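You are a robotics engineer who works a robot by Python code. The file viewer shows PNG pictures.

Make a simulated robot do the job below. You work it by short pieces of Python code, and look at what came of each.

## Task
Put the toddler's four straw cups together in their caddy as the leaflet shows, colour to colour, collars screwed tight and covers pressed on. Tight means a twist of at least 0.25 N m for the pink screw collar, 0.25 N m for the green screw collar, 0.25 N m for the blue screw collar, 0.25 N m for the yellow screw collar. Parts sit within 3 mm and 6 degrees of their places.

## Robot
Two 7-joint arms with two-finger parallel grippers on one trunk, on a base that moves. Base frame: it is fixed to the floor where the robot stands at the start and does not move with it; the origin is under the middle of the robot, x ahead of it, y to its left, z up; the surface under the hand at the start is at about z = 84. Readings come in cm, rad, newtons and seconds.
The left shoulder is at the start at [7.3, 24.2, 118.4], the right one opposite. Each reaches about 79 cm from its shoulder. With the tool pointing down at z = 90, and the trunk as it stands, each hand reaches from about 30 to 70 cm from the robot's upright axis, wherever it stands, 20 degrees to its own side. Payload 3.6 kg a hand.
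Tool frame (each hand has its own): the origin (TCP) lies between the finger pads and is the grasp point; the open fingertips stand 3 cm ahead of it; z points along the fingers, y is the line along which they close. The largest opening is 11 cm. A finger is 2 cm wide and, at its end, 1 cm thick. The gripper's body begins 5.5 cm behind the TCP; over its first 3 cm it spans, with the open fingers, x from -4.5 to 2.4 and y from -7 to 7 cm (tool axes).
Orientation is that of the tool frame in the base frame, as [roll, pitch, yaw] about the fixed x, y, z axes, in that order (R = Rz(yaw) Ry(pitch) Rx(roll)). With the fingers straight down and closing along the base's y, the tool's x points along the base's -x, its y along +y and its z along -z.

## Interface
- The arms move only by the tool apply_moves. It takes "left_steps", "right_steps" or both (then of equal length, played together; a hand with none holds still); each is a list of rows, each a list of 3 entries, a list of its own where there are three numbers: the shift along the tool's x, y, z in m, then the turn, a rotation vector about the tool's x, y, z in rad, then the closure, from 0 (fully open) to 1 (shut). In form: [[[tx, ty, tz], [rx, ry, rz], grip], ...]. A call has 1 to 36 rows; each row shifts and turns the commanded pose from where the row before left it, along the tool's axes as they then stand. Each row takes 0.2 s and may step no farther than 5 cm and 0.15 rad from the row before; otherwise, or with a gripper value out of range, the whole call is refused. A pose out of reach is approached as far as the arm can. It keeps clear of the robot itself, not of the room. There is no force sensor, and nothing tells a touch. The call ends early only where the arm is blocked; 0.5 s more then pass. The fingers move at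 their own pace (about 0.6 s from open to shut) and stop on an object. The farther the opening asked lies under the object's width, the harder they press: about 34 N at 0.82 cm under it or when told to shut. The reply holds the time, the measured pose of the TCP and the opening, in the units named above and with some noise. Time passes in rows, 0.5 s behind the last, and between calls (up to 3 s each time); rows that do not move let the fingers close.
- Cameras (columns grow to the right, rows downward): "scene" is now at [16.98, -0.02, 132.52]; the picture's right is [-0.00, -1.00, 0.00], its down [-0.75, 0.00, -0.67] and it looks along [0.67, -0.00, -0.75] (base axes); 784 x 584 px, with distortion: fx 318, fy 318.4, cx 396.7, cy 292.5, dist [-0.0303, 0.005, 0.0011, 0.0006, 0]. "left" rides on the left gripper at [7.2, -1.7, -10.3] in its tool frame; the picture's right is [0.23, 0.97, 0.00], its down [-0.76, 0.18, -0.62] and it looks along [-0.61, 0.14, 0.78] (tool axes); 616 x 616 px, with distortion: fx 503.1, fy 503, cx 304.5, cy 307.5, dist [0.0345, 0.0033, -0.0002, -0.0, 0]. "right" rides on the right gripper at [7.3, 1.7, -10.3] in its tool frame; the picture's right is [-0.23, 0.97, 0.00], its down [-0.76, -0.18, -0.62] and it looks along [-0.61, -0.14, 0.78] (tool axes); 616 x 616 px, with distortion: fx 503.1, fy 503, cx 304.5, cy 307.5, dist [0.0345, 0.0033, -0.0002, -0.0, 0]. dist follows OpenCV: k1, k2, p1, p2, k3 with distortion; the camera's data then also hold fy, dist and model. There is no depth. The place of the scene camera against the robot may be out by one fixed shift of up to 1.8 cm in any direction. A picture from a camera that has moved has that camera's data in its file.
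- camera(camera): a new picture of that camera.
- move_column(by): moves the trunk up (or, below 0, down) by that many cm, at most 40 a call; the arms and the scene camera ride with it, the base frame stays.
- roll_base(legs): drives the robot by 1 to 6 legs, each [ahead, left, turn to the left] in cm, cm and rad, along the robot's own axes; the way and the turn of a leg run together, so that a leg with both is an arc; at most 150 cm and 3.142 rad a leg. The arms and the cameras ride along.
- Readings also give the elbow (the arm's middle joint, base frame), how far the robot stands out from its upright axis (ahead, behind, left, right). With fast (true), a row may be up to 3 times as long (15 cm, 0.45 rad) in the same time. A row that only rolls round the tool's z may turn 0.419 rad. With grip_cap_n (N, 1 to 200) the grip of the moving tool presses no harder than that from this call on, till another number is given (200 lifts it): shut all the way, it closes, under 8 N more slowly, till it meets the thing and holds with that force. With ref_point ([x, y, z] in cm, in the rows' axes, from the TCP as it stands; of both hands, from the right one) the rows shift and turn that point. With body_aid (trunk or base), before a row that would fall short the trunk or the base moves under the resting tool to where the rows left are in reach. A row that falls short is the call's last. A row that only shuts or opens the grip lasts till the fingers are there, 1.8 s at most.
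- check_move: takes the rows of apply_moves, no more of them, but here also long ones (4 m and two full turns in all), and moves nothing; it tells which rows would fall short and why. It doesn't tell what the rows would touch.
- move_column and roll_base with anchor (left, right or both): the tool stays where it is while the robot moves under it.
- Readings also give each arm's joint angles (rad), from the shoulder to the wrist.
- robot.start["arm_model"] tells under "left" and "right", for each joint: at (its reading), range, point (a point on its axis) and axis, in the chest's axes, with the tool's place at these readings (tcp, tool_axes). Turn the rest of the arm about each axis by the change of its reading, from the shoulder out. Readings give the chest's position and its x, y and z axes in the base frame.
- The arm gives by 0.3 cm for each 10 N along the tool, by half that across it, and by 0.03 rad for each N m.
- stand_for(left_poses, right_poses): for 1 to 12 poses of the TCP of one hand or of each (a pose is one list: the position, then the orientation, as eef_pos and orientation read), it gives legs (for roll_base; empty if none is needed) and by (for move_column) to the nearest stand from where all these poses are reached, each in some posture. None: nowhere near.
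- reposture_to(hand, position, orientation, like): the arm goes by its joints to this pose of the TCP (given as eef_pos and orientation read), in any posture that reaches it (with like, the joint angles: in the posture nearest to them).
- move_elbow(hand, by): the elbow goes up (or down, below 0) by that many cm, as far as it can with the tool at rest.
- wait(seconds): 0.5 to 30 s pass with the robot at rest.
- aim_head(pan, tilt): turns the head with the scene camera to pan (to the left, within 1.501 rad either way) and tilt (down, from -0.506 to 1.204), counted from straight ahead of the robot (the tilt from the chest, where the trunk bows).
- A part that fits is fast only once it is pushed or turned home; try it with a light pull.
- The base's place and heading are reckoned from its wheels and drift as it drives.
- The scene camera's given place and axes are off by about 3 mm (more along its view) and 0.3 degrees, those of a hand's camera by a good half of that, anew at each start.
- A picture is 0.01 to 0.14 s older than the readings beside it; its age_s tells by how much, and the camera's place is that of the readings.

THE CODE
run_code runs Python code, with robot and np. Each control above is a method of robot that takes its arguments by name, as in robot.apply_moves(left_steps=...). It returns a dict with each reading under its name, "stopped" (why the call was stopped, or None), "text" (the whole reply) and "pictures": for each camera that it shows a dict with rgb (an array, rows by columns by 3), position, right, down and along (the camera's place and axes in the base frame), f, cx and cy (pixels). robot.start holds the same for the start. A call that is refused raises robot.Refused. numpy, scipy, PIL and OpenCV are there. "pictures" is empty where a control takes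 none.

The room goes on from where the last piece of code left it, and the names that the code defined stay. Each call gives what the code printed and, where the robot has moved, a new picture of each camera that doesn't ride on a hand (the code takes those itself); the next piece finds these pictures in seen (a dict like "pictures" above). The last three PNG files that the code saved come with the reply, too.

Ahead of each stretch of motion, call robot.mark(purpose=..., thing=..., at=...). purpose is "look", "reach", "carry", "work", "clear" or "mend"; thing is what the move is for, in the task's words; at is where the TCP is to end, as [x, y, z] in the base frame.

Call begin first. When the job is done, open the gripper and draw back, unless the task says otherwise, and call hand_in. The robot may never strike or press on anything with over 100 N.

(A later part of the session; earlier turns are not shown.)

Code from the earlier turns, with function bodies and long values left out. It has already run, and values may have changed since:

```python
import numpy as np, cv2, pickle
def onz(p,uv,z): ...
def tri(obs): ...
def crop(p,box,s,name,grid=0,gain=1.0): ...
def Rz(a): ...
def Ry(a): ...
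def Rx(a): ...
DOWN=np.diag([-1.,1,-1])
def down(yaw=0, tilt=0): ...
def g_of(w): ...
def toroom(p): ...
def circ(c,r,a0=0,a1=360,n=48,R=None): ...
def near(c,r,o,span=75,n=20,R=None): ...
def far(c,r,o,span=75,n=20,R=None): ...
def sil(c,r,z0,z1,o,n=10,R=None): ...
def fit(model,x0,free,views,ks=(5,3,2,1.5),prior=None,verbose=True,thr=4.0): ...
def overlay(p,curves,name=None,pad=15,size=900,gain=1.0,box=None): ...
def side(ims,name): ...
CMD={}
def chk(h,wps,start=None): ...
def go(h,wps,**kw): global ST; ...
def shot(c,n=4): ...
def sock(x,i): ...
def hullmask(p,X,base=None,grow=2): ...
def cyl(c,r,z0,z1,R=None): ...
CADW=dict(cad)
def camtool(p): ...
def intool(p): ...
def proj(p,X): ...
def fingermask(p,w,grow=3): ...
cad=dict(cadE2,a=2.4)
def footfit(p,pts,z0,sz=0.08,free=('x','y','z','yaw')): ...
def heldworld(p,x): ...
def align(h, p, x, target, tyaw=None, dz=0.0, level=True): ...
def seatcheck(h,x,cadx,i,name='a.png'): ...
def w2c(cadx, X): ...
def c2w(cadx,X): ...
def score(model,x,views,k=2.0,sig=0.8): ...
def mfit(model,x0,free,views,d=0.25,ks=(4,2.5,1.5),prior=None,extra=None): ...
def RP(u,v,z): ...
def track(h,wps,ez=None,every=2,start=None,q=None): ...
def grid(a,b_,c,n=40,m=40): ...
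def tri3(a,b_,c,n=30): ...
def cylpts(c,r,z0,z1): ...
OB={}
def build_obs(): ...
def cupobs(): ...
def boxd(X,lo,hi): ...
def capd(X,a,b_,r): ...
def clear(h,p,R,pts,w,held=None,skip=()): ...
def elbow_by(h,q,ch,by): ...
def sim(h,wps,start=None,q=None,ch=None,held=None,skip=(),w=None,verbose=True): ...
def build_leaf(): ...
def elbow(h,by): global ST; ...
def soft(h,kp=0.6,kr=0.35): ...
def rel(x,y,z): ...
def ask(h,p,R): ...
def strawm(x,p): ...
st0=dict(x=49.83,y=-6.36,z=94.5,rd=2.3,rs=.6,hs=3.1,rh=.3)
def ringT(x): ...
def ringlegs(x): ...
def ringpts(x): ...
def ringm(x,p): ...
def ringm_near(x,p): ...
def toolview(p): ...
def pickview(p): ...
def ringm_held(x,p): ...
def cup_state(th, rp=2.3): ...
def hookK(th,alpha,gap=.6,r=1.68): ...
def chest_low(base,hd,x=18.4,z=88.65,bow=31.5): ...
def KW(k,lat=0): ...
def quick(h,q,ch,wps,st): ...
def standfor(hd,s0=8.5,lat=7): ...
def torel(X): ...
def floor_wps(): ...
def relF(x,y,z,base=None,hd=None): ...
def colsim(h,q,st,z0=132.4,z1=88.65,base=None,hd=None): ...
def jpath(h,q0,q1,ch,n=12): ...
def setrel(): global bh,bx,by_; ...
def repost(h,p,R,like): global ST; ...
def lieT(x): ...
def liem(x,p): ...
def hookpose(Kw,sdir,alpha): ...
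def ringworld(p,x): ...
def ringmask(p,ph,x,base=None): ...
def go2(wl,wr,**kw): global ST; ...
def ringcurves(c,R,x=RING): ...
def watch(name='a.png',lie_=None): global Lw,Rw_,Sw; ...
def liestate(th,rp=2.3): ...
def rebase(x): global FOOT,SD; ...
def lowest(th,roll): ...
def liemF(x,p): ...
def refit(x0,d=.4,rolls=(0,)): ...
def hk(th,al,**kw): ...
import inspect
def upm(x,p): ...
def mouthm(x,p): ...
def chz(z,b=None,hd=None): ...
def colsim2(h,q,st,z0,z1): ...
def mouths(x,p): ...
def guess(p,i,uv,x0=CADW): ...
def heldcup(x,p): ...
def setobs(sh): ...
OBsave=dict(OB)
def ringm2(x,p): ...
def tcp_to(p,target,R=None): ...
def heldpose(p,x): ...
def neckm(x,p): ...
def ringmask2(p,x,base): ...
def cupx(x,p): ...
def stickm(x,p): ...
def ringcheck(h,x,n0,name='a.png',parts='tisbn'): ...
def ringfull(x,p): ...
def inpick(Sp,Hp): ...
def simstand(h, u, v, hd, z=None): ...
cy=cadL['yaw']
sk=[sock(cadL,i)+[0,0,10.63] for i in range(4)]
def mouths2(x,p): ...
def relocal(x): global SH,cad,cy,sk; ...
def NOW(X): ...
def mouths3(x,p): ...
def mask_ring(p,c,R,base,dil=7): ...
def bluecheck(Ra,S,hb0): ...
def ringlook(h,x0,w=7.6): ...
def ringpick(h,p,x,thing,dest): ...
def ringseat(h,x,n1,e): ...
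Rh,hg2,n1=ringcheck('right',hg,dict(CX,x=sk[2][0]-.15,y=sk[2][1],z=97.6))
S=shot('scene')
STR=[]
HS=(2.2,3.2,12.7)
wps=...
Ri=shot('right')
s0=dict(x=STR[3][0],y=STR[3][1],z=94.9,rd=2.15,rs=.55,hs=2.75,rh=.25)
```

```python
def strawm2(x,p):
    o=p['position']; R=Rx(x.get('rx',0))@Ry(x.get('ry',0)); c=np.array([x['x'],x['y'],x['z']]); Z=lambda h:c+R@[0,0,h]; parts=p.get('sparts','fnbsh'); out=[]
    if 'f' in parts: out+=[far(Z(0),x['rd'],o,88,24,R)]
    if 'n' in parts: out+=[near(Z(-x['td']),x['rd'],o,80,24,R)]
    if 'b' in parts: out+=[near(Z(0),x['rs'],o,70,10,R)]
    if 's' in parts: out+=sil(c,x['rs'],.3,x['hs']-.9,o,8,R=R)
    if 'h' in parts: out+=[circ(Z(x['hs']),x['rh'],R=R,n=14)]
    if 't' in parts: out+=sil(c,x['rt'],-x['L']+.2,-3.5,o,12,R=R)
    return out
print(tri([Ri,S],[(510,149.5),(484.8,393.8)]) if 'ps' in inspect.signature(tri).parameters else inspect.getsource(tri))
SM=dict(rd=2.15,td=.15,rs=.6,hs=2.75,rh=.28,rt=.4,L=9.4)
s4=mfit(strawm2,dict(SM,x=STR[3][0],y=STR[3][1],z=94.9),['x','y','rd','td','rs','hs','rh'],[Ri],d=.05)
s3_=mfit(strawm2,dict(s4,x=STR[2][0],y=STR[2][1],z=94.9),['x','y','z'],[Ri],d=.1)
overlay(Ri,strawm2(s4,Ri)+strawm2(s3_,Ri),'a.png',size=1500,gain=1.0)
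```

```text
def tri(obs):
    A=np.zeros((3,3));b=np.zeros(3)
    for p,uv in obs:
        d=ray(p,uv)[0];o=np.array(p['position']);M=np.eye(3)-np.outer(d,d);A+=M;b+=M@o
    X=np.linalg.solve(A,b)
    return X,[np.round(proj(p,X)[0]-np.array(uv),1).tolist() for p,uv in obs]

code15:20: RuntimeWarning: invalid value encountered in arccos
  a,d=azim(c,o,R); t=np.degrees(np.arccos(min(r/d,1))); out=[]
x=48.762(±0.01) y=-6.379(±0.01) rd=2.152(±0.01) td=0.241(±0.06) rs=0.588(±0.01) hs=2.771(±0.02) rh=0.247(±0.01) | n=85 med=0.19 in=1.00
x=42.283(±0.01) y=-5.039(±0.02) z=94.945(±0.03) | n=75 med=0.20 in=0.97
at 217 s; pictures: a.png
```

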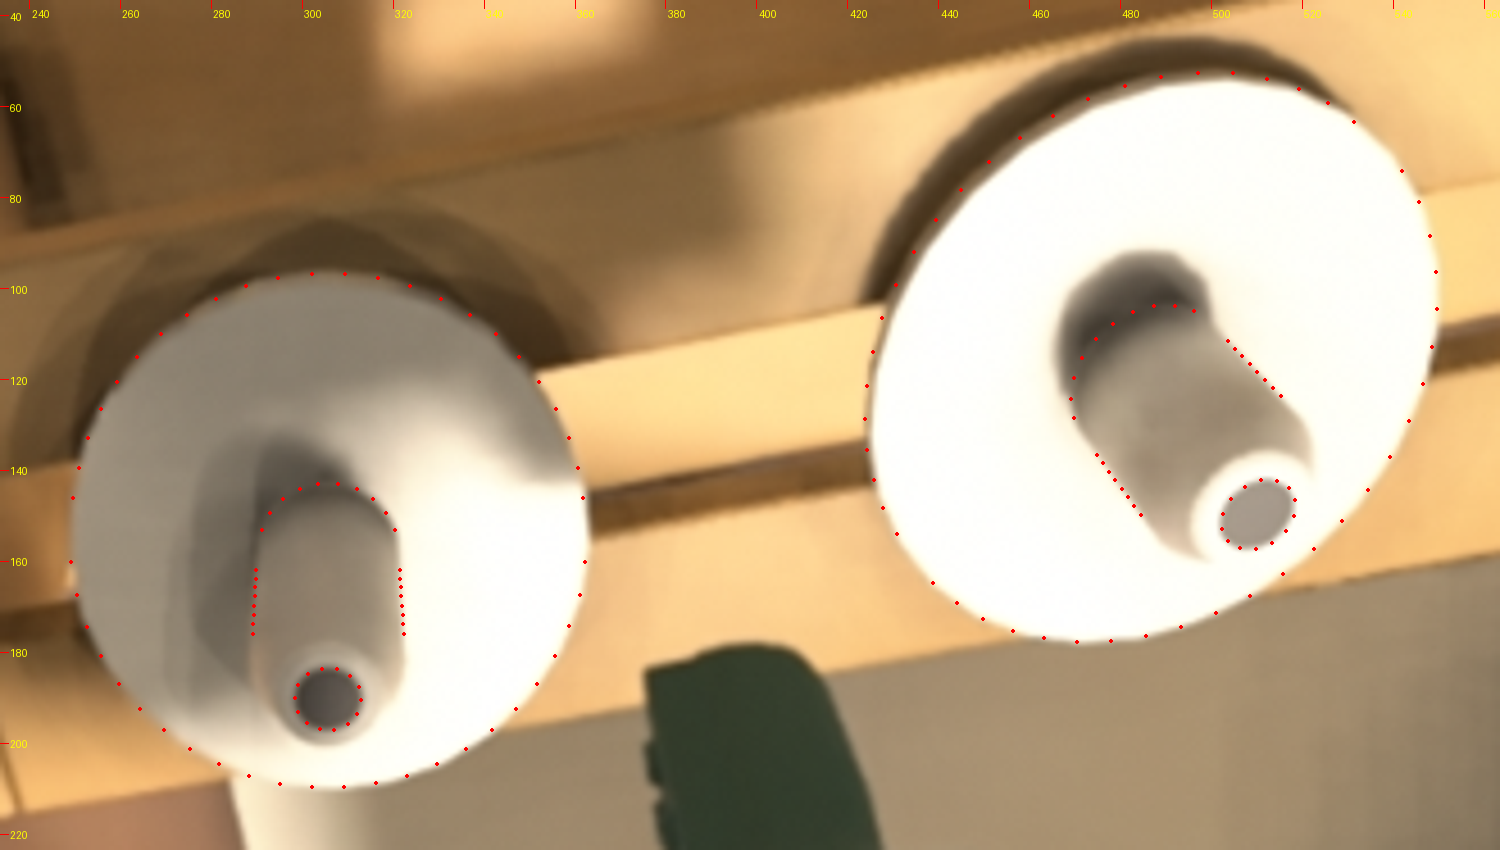

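```python
SM.update(rd=2.15,td=.2,rs=.59,hs=2.77,rh=.25)
PADY={'left':-.135,'right':.058}
def strawpick(h,p,x,dest):
    t,Rt=camtool(p); c=np.array([x['x'],x['y'],x['z']]); a_=tcp_to(p,c+[0,0,3.35]-Rt[:,1]*PADY[h])
    go(h,[dict(a_,n=3,g=g_of(2.6))]); go(h,[dict(g=1,g0=1,n=1)],grip_cap_n=12)
    robot.mark(purpose="carry",thing="straw",at=[float(v) for v in dest])
    go(h,[dict(d=[0,0,2.0],n=2)])
    q=shot(h); T=intool(q); T['mask']=fingermask(q,1.15); T['sparts']='fn'
    hs_=mfit(strawm2,dict(SM,x=0,y=PADY[h],z=-3.35,rx=0,ry=0),['x','y','z'],[T],d=.1)
    T['sparts']='fnbsh'; overlay(T,strawm2(hs_,T),'a.png',size=900,box=(170,60,440,380),gain=1.0); return q,hs_
Rj,hs1=strawpick('right',Ri,s4,sk[1]+[0,0,3.6])
```

```text
t 218.1 stopped None chest [14.75, 25.58, 128.84]
  right [48.68, -6.41, 98.2] dev [-0.06  -0.112 -0.067] [ 0.002  0.006 -0.001] w 2.61 q [1.297, 1.145, -1.548, 2.058, 1.81, -1.656, -0.002] elb [ 34. -20.] 122.94
t 219.4 stopped None chest [14.74, 25.58, 128.84]
  right [48.69, -6.52, 98.16] dev [-0.05  -0.222 -0.107] [-0.002  0.003 -0.001] w 1.11 q [1.297, 1.145, -1.548, 2.061, 1.806, -1.656, 0.002] elb [ 34. -20.] 122.94
t 220.2 stopped None chest [14.73, 25.58, 128.84]
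  right [48.59, -6.5, 100.45] dev [-0.15  -0.202  0.183] [-0.001  0.005 -0.001] w 1.1 q [1.34, 1.161, -1.534, 2.086, 1.869, -1.707, 0.026] elb [ 34. -20.] 124.34
x=0.191(±0.05) y=0.040(±0.01) z=-3.530(±0.13) | n=19 med=0.17 in=1.00
at 220 s; pictures: scene, a.png
```

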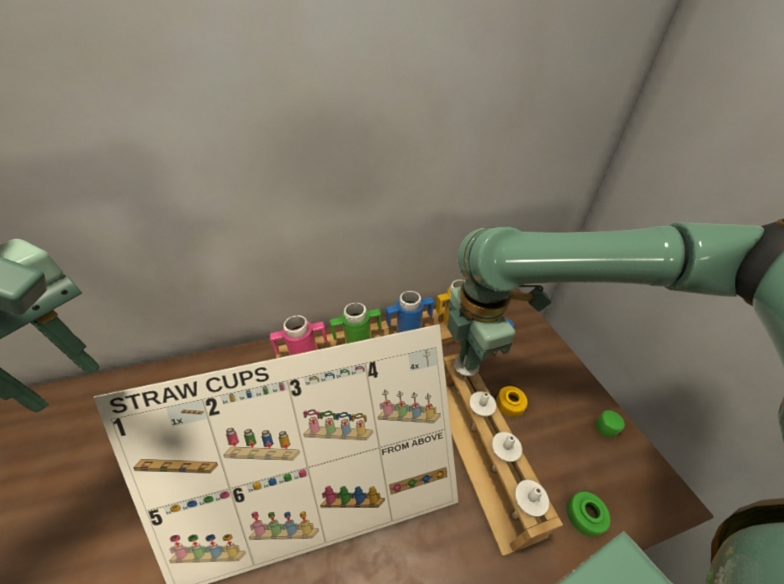

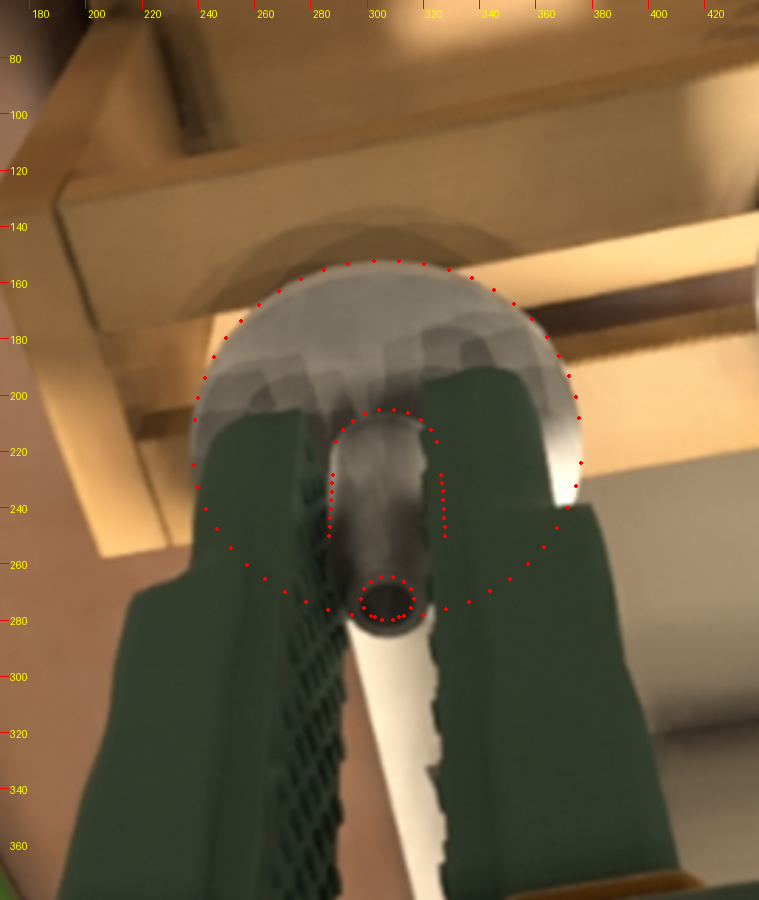

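```python
def strawheld(q,x0):
    h=q['cam']; T=intool(q); T['mask']=fingermask(q,1.15); T['sparts']='fn'; T2=dict(T,sparts='h'); T2.pop('mask')
    return mfit(strawm2,x0,['x','y','z'],[T,T2],d=.05,ks=(3,2,1.5),prior=dict(z=.1))
hs1=strawheld(Rj,dict(hs1,x=.12,z=-3.38))
NK={0:np.array([65.51,-17.98,97.58]),1:np.array([67.66,-6.25,97.58]),2:np.array([69.82,5.64,97.58])}
F=CMD['right'][1]@DOWN.T; ps=NK[1]+[0,0,.2+2.2]-F@np.array([hs1['x'],hs1['y'],hs1['z']])
top=CMD['right'][0]*[1,1,0]+[0,0,109.5]
wps=[dict(p=top,v=3.5),dict(p=(top+ps)/2*[1,1,0]+[0,0,112.5]),dict(p=ps*[1,1,0]+[0,0,112.2]),dict(p=ps*[1,1,0]+[0,0,111.5],n=1),dict(p=ps,v=3)]
sim('right',wps[:4],held=HS,skip=('straw4',)); go('right',wps)
Rk=shot('right'); hs2=strawheld(Rk,hs1)
def ringed(x,p):
    m=np.array([x['x'],x['y'],x['z']]); o=p['position']; Z=lambda h:m+[0,0,h-11.43]; parts=p.get('cparts','ijb'); out=[]
    if 'i' in parts: out+=[circ(m,1.88,n=60)]
    if 'j' in parts: out+=sil(Z(0),2.2,9.9,11.1,o,6)
    if 'b' in parts: out+=sil(Z(0),2.88,1.3,8.0,o,14)
    if 'r' in parts: out+=[near(Z(9.5),2.9,o,100,24),near(Z(9.5),2.24,o,70,16)]
    return out
def strawmask(p,x,w=1.15):
    t,R=camtool(p); F=R@DOWN.T; c=np.array([x['x'],x['y'],x['z']])
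    m=hullmask(p,t+cyl(c,2.15,-.25,0)@F.T,fingermask(p,w),3); return hullmask(p,t+cyl(c,.45,-4,0)@F.T,m,3)
Rk['mask']=strawmask(Rk,hs2); n0=dict(x=NK[1][0],y=NK[1][1],z=NK[1][2])
overlay(Rk,ringed(n0,dict(Rk,cparts='ijbr')),'a.png',size=1100,box=(170,0,440,300),gain=1.2)
```

```text
x=0.104(±0.01) y=0.060(±0.01) z=-3.282(±0.03) | n=35 med=0.12 in=0.97
[49.   4.1] 109.5 err 0.0 lim 0.38 q6min 1.74 q [ 1.57  1.18 -1.49  2.13  2.19 -1.94  0.15] elb [ 34. -21.] 128 rack:held=-2.0 leaf:wrist=1.9 straw3:held=2.2
[58.3  6. ] 112.5 err 0.0 lim 0.43 q6min 1.96 q [ 1.63  0.95 -1.47  1.72  2.27 -2.04  0.03] elb [ 39. -15.] 129 rack:held=3.0 straw3:held=3.5 cup1:held=4.5
[67.5  8. ] 112.2 err 0.0 lim 0.60 q6min 2.05 q [ 1.61  0.67 -1.43  1.2   2.2  -2.06 -0.21] elb [44. -8.] 128 cup1:held=2.0 backwall:=4.9 rack:held=5.5
[67.5  8. ] 111.5 err 0.0 lim 0.68 q6min 2.05 q [ 1.6   0.67 -1.43  1.2   2.19 -2.05 -0.22] elb [44. -8.] 128 cup1:held=1.3 backwall:=4.9
t 223.2 stopped None chest [14.78, 25.58, 128.79]
  right [67.79, -6.4, 103.24] dev [ 0.09  -0.033 -0.022] [-0.001  0.005  0.001] w 1.1 q [1.447, 0.658, -1.429, 1.178, 2.012, -1.859, -0.332] elb [43. -8.] 123.97
x=0.091(±0.01) y=0.062(±0.01) z=-3.259(±0.03) | n=34 med=0.13 in=0.97
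at 223 s; pictures: scene, a.png
```

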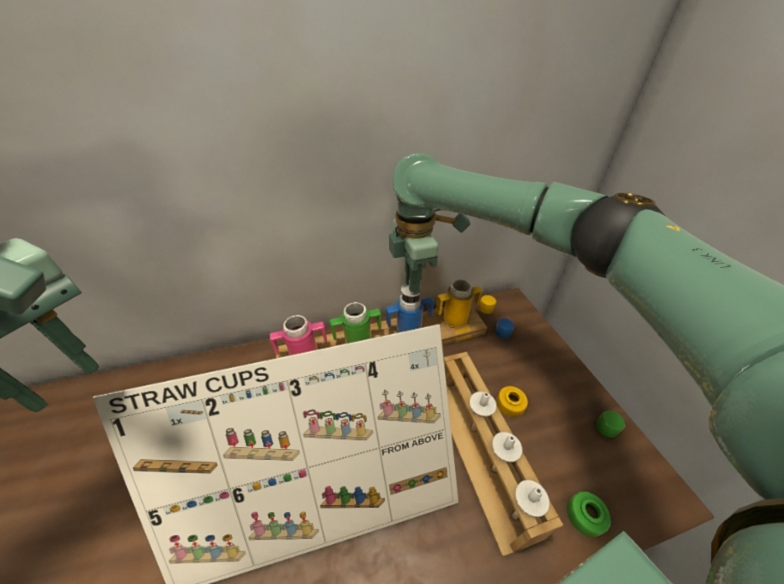

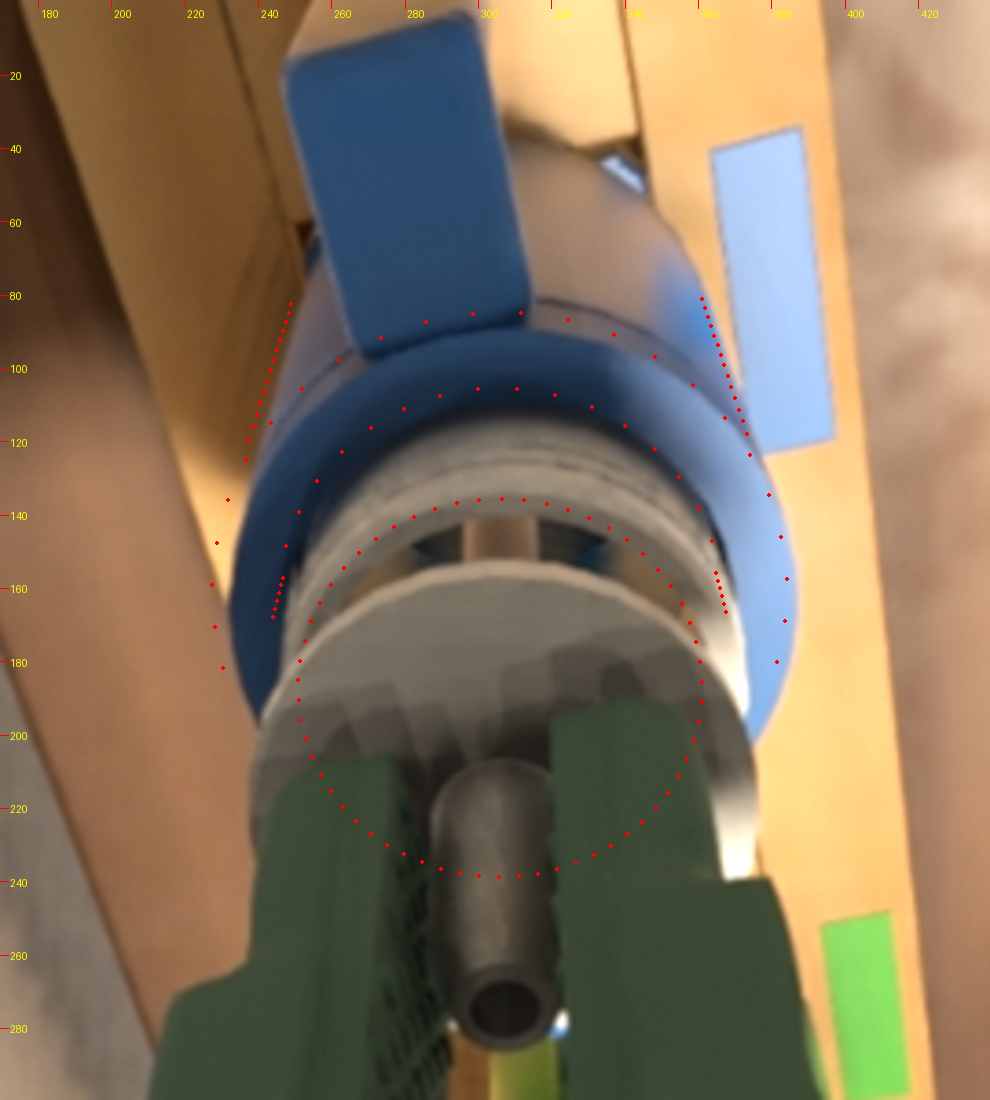

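```python
def neckfit(p,hs_,n0,name='a.png'):
    p['mask']=strawmask(p,hs_); t,R=camtool(p); F=R@DOWN.T; c=t+F@np.array([hs_['x'],hs_['y'],hs_['z']-.2])
    N=np.array([n0['x'],n0['y'],n0['z']]); Q=Rz(cy+90)
    for s in (-1,1): p['mask']=hullmask(p,N+np.array([[s*r,y,z] for r in (2.9,5.4) for y in (-1.1,1.1) for z in (-1.9,-6.9)])@Q.T,p['mask'],2)
    p['cparts']='ijb'; n1=mfit(ringed,n0,['x','y'],[p],d=.15); n2=fit(ringed,n1,['x','y','z'],[p],ks=(2,1.5),prior=dict(z=.08))
    p['cparts']='r'; r1=fit(ringed,n2,['x','y'],[p],ks=(4,2,1.5))
    for n in (n1,n2,r1): print(' neck - disc bottom',np.array([n['x'],n['y'],n['z']])-c)
    S_=shot('scene'); uv=proj(S_,N)[0]
    side([overlay(p,ringed(n2,dict(p,cparts='ijb'))+ringed(r1,p),size=900,box=(200,50,410,250),gain=1.2),crop(S_,(int(uv[0])-30,int(uv[1])-35,int(uv[0])+30,int(uv[1])+25),12,None,5,1.)],name)
    return n2,np.array([n2['x'],n2['y'],n2['z']])-c
n2,e=neckfit(Rk,hs2,n0)
```

```text
x=67.622(±0.01) y=-6.109(±0.01) | n=57 med=0.39 in=0.82
x=67.606(±0.01) y=-6.131(±0.01) z=97.761(±0.04) | n=56 med=0.21 in=0.98
x=67.546(±0.01) y=-6.098(±0.01) | n=34 med=0.66 in=0.76
 neck - disc bottom [-0.01   0.138 -2.137]
 neck - disc bottom [-0.027  0.116 -1.956]
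 neck - disc bottom [-0.086  0.148 -1.956]
at 223 s; pictures: a.png
```

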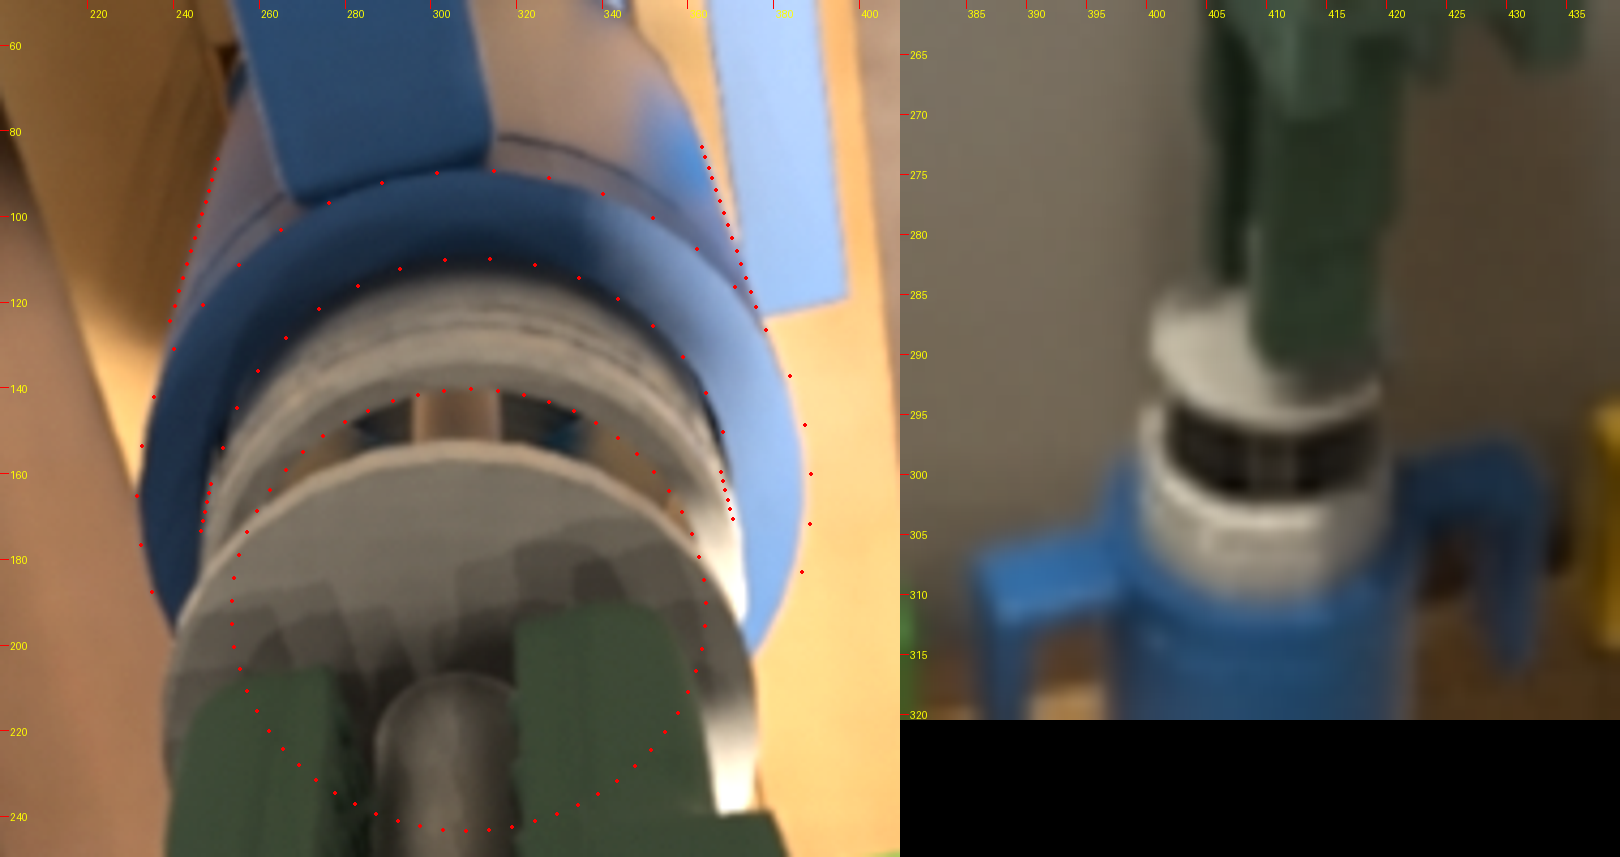

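```python
def strawseat(h,hs_,n,e,press=.2):
    go(h,[dict(d=[e[0],e[1],-.7],n=1),dict(d=[0,0,e[2]+.7-press],n=3)])
    p=shot(h); h2=strawheld(p,hs_); t,R=camtool(p); F=R@DOWN.T; c=t+F@np.array([h2['x'],h2['y'],h2['z']-.2])
    p['mask']=strawmask(p,h2); N=np.array([n['x'],n['y'],n['z']]); Q=Rz(cy+90)
    for s in (-1,1): p['mask']=hullmask(p,N+np.array([[s*r,y,z] for r in (2.9,5.4) for y in (-1.1,1.1) for z in (-1.9,-6.9)])@Q.T,p['mask'],2)
    p['cparts']='jbr'; n2=mfit(ringed,n,['x','y','z'],[p],d=.1,prior=dict(z=.1)); print(' neck - disc bottom',np.array([n2['x'],n2['y'],n2['z']])-c)
    S_=shot('scene'); uv=proj(S_,N)[0]
    side([overlay(p,ringed(n2,p),size=800,box=(190,60,420,290),gain=1.2),crop(S_,(int(uv[0])-30,int(uv[1])-35,int(uv[0])+30,int(uv[1])+25),12,None,5,1.)],'a.png'); return p
Rl=strawseat('right',hs2,n2,[-.02,.11,-2.05])
```

```text
t 224.5 stopped None chest [14.71, 25.6, 128.79]
  right [67.6, -6.28, 101.21] dev [-0.08  -0.023  0.198] [ 0.     0.002 -0.001] w 1.1 q [1.407, 0.648, -1.426, 1.162, 1.969, -1.812, -0.36] elb [43. -7.] 122.56
x=0.357(±0.02) y=-0.000(±0.01) z=-3.652(±0.03) | n=33 med=0.27 in=1.00
x=67.713(±0.01) y=-6.135(±0.01) z=97.656(±0.04) | n=62 med=0.20 in=0.82
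 neck - disc bottom [-0.033 -0.249  0.322]
at 224 s; pictures: scene, a.png
```

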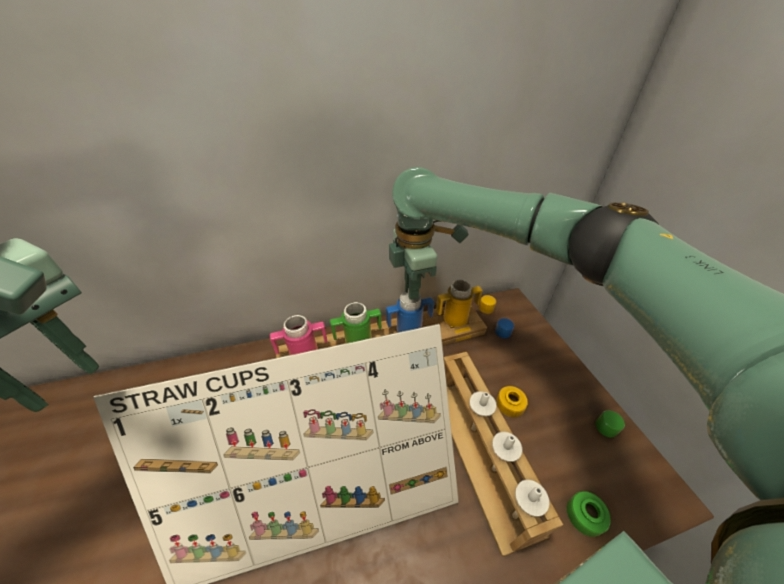

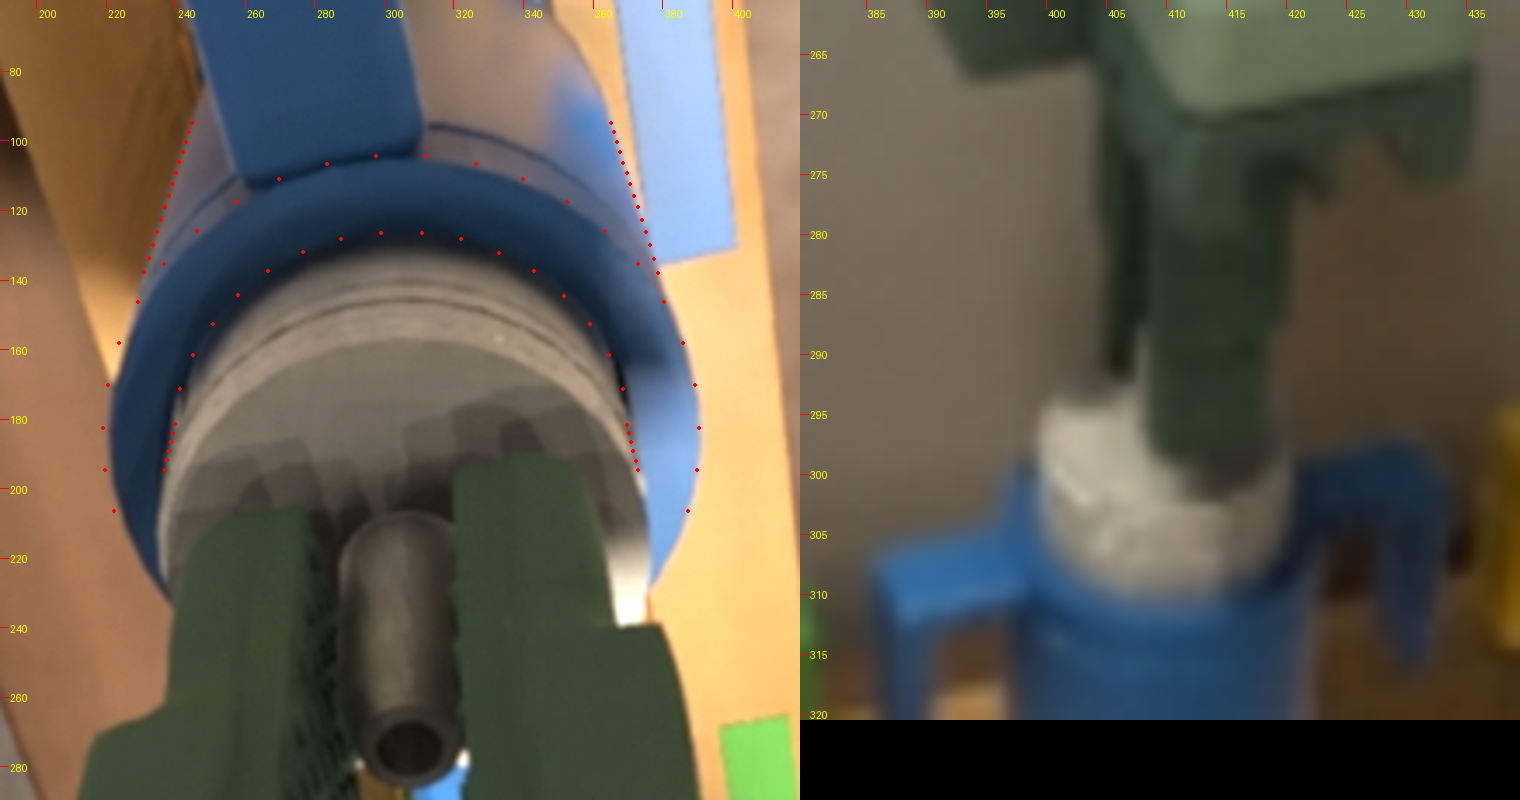

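```python
OB.pop('straw4',None); OBsave.pop('straw4',None)
def strawlook(h,X,w=4.0):
    p=shot(h); p['mask']=fingermask(p,w); x=mfit(strawm2,dict(SM,x=X[0],y=X[1],z=94.9),['x','y','z'],[p],d=.2,ks=(6,3,1.5))
    t,Rt=camtool(p); print('in tool',Rt.T@(np.array([x['x'],x['y'],x['z']])-t)); overlay(p,strawm2(x,p),'b.png',size=700,box=(170,40,440,280),gain=1.); return p,x
robot.mark(purpose="clear",thing="straw",at=[float(v) for v in CMD['right'][0]+[0,0,4]])
go('right',[dict(g=g_of(3.0),g0=g_of(3.0),d=[0,0,.2],n=2),dict(d=[0,0,4.0],n=2)])
Rm=shot('right')
X=np.array([42.283,-5.039,94.9])
robot.mark(purpose="reach",thing="straw",at=[float(v) for v in X+[0,0,3.35]])
wps=[dict(p=RP(55,3,105),g=g_of(4)),dict(p=X+[0,0,8.2])]; sim('right',wps); go('right',wps); soft('right')
Rn,s3_=strawlook('right',X); crop(Rm,(170,40,440,300),3.4,'a.png',20,1.1)
```

```text
t 225.7 stopped None chest [14.76, 25.58, 128.79]
  right [67.7, -6.33, 105.19] dev [ 0.02  -0.073 -0.022] [ 0.     0.002 -0.001] w 3.01 q [1.48, 0.668, -1.422, 1.199, 2.051, -1.908, -0.3] elb [43. -8.] 124.65
[55.  3.] 105.0 err 0.0 lim 0.65 q6min 1.86 q [ 1.43  1.08 -1.46  1.87  2.05 -1.86 -0.07] elb [ 36. -19.] 125 leaf:body=3.5 cup1:fing=4.6
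[42.4  3.9] 103.1 err 0.0 lim 0.15 q6min 1.78 q [ 1.36  1.28 -1.52  2.36  1.91 -1.78  0.2 ] elb [ 31. -22.] 126 straw3:fing=2.5 leaf:body=2.6 straw2:fing=4.3
t 227.7 stopped None chest [14.73, 25.58, 128.78]
  right [42.37, -5.16, 103.25] dev [ 0.087 -0.121  0.15 ] [ 0.     0.001 -0.001] w 3.97 q [1.375, 1.288, -1.531, 2.365, 1.913, -1.773, 0.202] elb [ 31. -22.] 125.77
x=42.112(±0.01) y=-5.097(±0.02) z=94.949(±0.04) | n=83 med=0.20 in=0.96
in tool [-0.013  0.047  8.225]
at 228 s; pictures: scene, b.png, a.png
```

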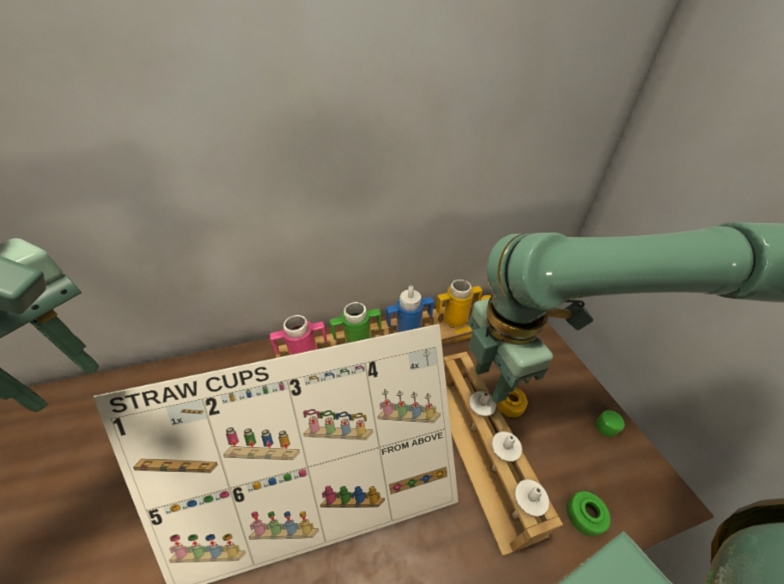

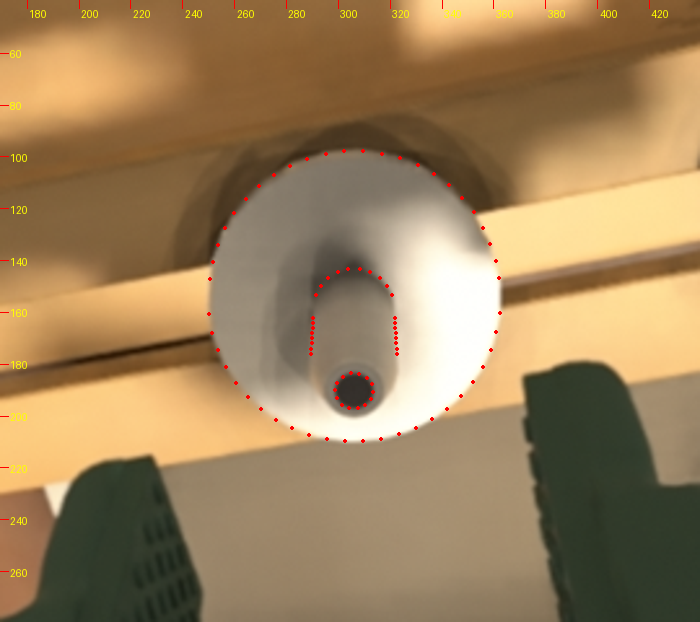

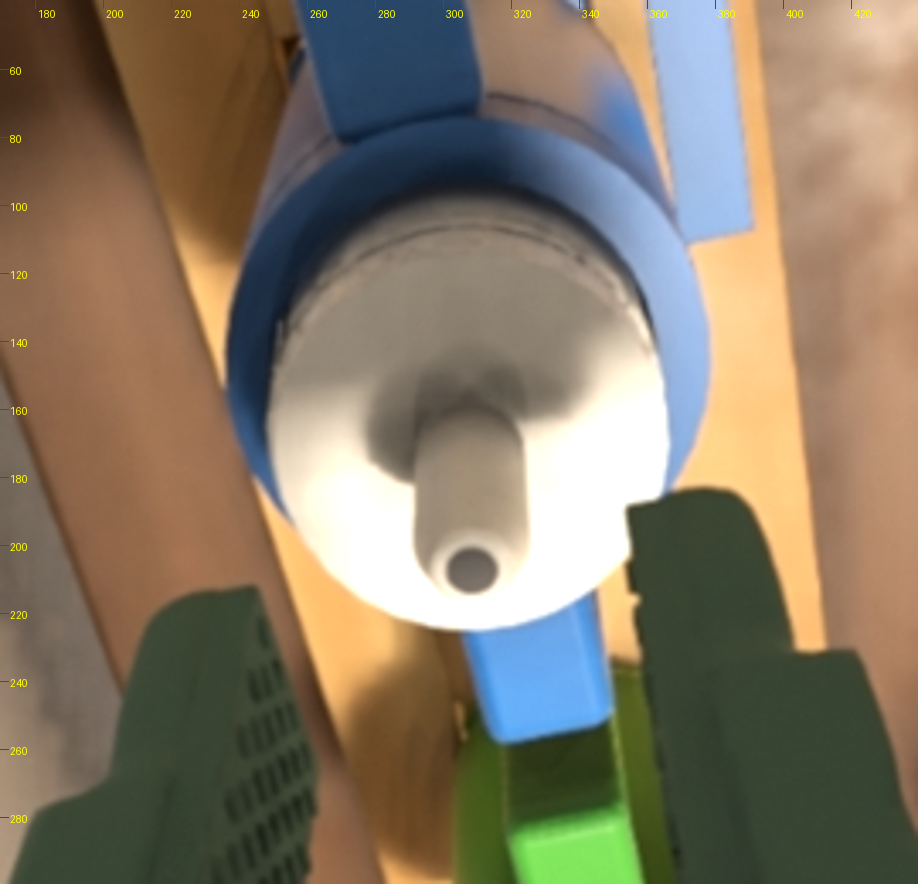

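```python
def addspout(i):
    OBsave['spout%d'%i]=cylpts(sock(CADW,i),.6,97.6,100.6); OB['spout%d'%i]=cylpts(sock(cad,i),.6,97.6,100.6)
addspout(1)
Ro,hs1=strawpick('right',Rn,s3_,NK[0]+[0,0,3.55]); hs1=strawheld(Ro,dict(hs1,x=.05,z=-3.33))
F=CMD['right'][1]@DOWN.T; ps=NK[0]+[0,0,.2+2.2]-F@np.array([hs1['x'],hs1['y'],hs1['z']])
top=CMD['right'][0]*[1,1,0]+[0,0,109.5]
wps=[dict(p=top,v=3.5),dict(p=(top+ps)/2*[1,1,0]+[0,0,112.5]),dict(p=ps*[1,1,0]+[0,0,112.2]),dict(p=ps*[1,1,0]+[0,0,111.5],n=1),dict(p=ps,v=3)]
sim('right',wps[:4],held=HS,skip=('straw3',)); chk('right',wps);
```

```text
t 228.7 stopped None chest [14.69, 25.58, 128.75]
  right [42.31, -5.07, 98.36] dev [-0.038  0.014  0.045] [ 0.001  0.005 -0.   ] w 2.82 q [1.246, 1.25, -1.571, 2.302, 1.726, -1.653, 0.147] elb [ 31. -22.] 123.82
t 230.3 stopped None chest [14.68, 25.59, 128.75]
  right [42.31, -4.97, 98.39] dev [-0.038  0.114  0.075] [-0.001  0.003 -0.002] w 1.11 q [1.246, 1.251, -1.571, 2.309, 1.723, -1.655, 0.154] elb [ 31. -22.] 123.78
t 231.1 stopped None chest [14.68, 25.6, 128.76]
  right [42.23, -5.19, 100.47] dev [-0.118 -0.106  0.155] [-0.002  0.001 -0.   ] w 1.11 q [1.292, 1.271, -1.55, 2.337, 1.796, -1.705, 0.175] elb [ 31. -22.] 124.8
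x=0.131(±0.05) y=0.035(±0.01) z=-3.357(±0.13) | n=20 med=0.25 in=0.95
x=0.099(±0.02) y=0.058(±0.01) z=-3.258(±0.03) | n=35 med=0.18 in=1.00
[42.5  3.9] 109.5 err 0.0 lim 0.13 q6min 1.74 q [ 1.54  1.3  -1.46  2.38  2.19 -1.95  0.28] elb [ 31. -22.] 128 rack:held=-1.8 leaf:body=2.6 straw2:held=2.8
[55.2 -0. ] 112.5 err 0.0 lim 0.18 q6min 1.96 q [ 1.59  1.15 -1.41  1.85  2.28 -2.07 -0.03] elb [ 34. -20.] 128 rack:held=2.9 straw2:held=4.1 leaf:body=5.4
[67.9 -3.9] 112.2 err 0.0 lim 0.59 q6min 2.08 q [ 1.57  0.85 -1.34  1.13  2.18 -2.11 -0.45] elb [ 41. -13.] 128 cup0:held=2.1 backwall:=4.5 rack:held=5.5
[67.9 -3.9] 111.5 err 0.0 lim 0.70 q6min 2.09 q [ 1.56  0.85 -1.34  1.13  2.16 -2.09 -0.46] elb [ 41. -13.] 127 cup0:held=1.4 backwall:=4.5
15 rows: every row is in reach
at 231 s; pictures: scene, a.png
```

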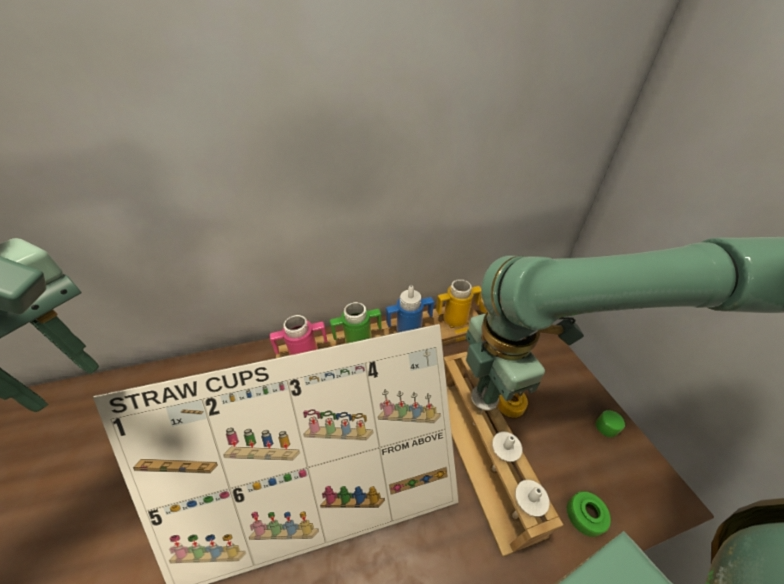

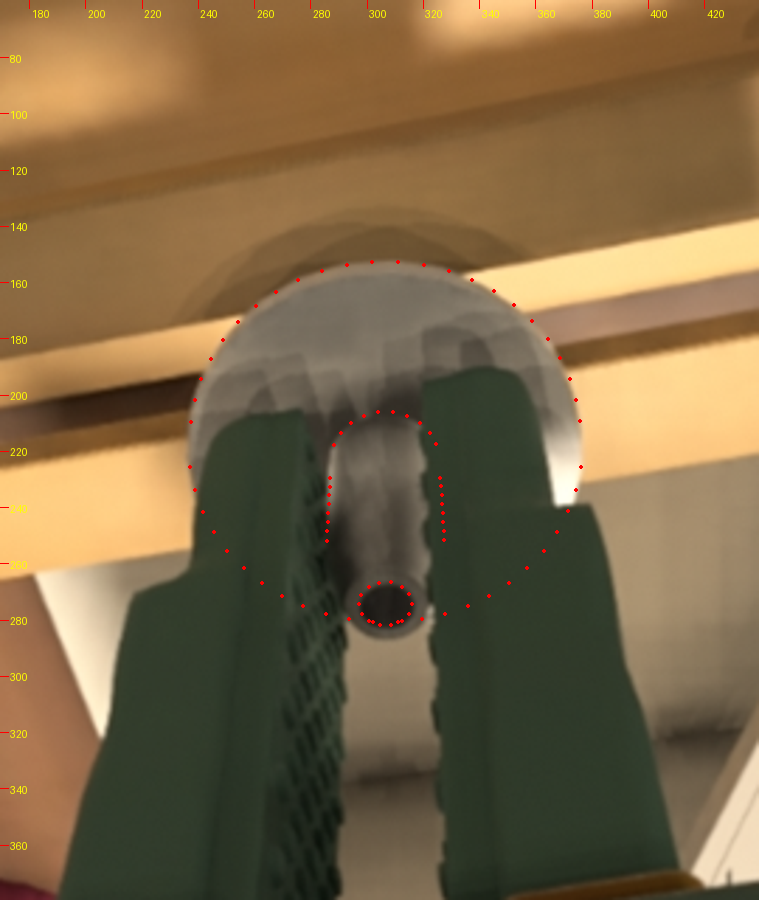

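```python
go('right',wps); Rp=shot('right'); hs2=strawheld(Rp,hs1)
n2,e=neckfit(Rp,hs2,dict(x=NK[0][0],y=NK[0][1],z=NK[0][2]))
```

```text
t 234.4 stopped None chest [14.72, 25.56, 128.74]
  right [65.44, -18.02, 103.19] dev [-0.111  0.072 -0.048] [ 0.     0.003 -0.   ] w 1.11 q [1.389, 0.846, -1.332, 1.121, 1.997, -1.873, -0.581] elb [ 40. -13.] 123.71
x=0.080(±0.01) y=0.062(±0.01) z=-3.227(±0.03) | n=35 med=0.13 in=0.89
x=65.575(±0.01) y=-18.056(±0.01) | n=56 med=0.53 in=0.73
x=65.561(±0.01) y=-18.127(±0.02) z=97.784(±0.06) | n=57 med=0.40 in=0.86
x=65.545(±0.01) y=-18.195(±0.01) | n=34 med=0.76 in=0.65
 neck - disc bottom [ 0.153  0.031 -2.082]
 neck - disc bottom [ 0.139 -0.04  -1.878]
 neck - disc bottom [ 0.122 -0.108 -1.878]
at 234 s; pictures: scene, a.png
```

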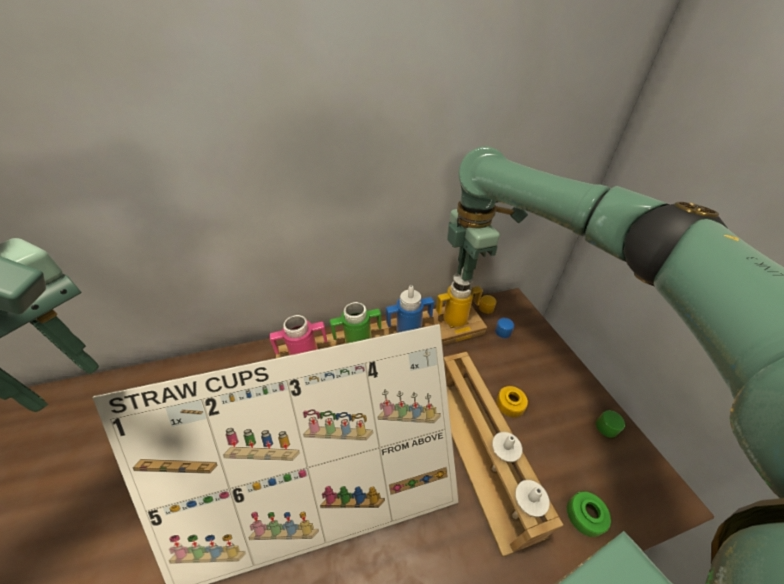

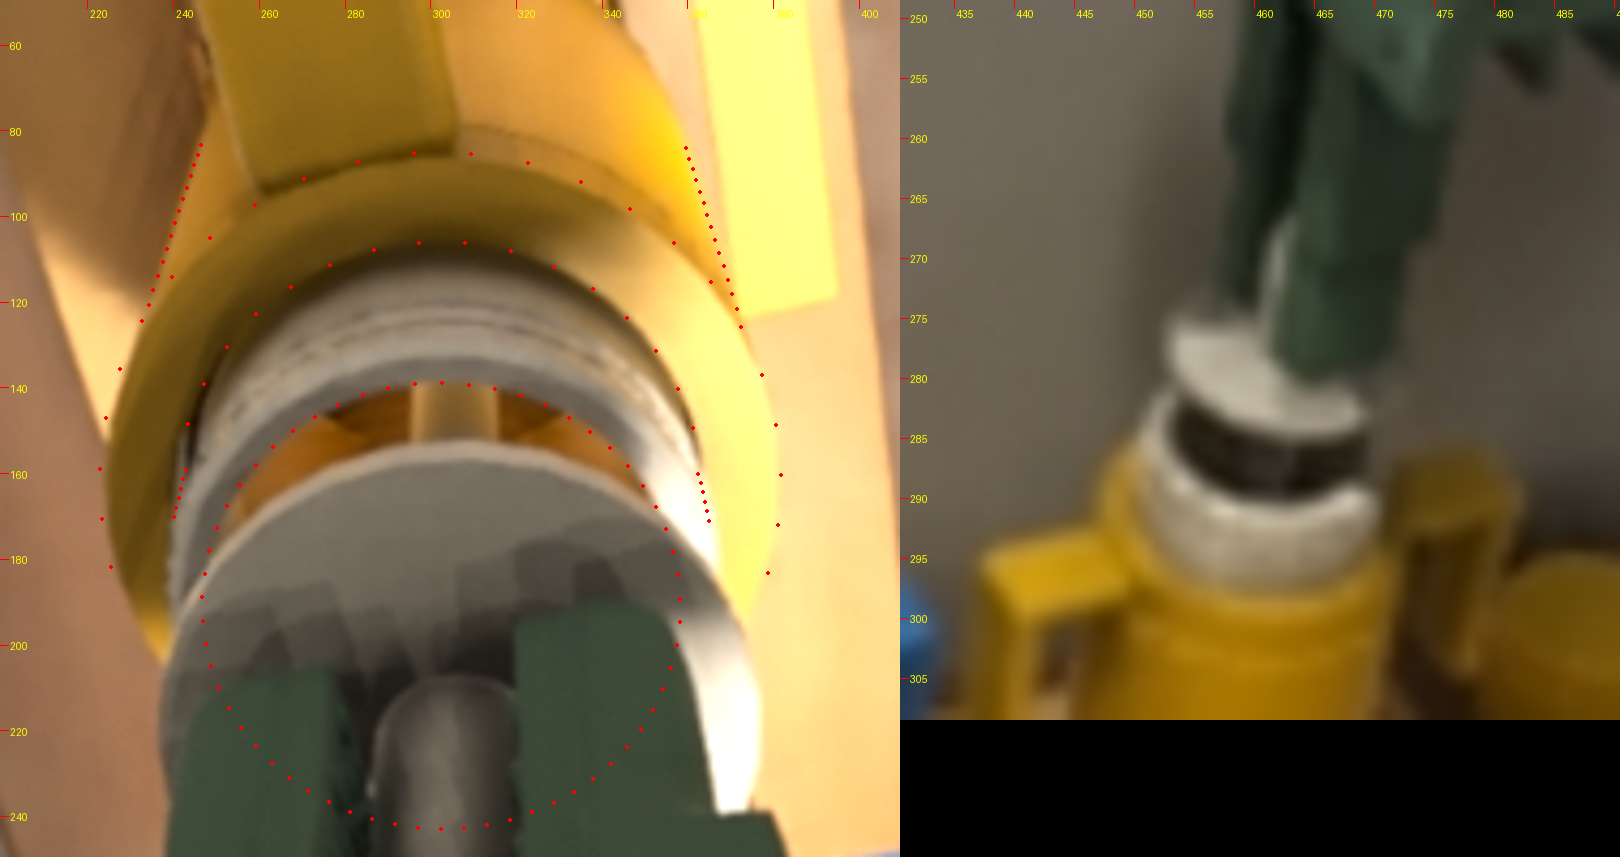

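```python
_strawheld=strawheld
def strawseat(h,hs_,n,e,press=.2):
    go(h,[dict(d=[e[0],e[1],-.7],n=1),dict(d=[0,0,e[2]+.7-press],n=3)])
    p=shot(h); T=intool(p); T['mask']=fingermask(p,1.15); T['sparts']='n'; T2=dict(T,sparts='h'); T2.pop('mask')
    h2=fit(strawm2,dict(hs_,td=0),['x','y','z'],[T,T2],ks=(2,1.5),prior=dict(z=.05)); h2['td']=.2
    t,R=camtool(p); F=R@DOWN.T; c=t+F@np.array([h2['x'],h2['y'],h2['z']-.2])
    p['mask']=strawmask(p,h2); N=np.array([n['x'],n['y'],n['z']]); Q=Rz(cy+90)
    for s in (-1,1): p['mask']=hullmask(p,N+np.array([[s*r,y,z] for r in (2.9,5.4) for y in (-1.1,1.1) for z in (-1.9,-6.9)])@Q.T,p['mask'],2)
    p['cparts']='jbr'; n2=mfit(ringed,n,['x','y','z'],[p],d=.1,prior=dict(z=.1)); print(' neck - disc bottom',np.array([n2['x'],n2['y'],n2['z']])-c)
    S_=shot('scene'); uv=proj(S_,N)[0]
    side([overlay(p,ringed(n2,p),size=800,box=(190,60,420,290),gain=1.2),crop(S_,(int(uv[0])-30,int(uv[1])-35,int(uv[0])+30,int(uv[1])+25),12,None,5,1.)],'a.png'); return p
Rq=strawseat('right',hs2,n2,[.145,.01,-2.0])
```

```text
t 235.4 stopped None chest [14.69, 25.58, 128.75]
  right [65.61, -18.12, 101.12] dev [-0.086 -0.038  0.082] [-0.001  0.003 -0.002] w 1.11 q [1.353, 0.827, -1.325, 1.087, 1.957, -1.824, -0.62] elb [ 40. -13.] 122.56
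x=0.191(±0.01) y=0.035(±0.01) z=-3.393(±0.03) | n=32 med=0.14 in=0.97
x=65.633(±0.01) y=-17.989(±0.01) z=97.304(±0.03) | n=70 med=0.31 in=0.86
 neck - disc bottom [-0.051 -0.119 -0.16 ]
at 235 s; pictures: scene, a.png
```

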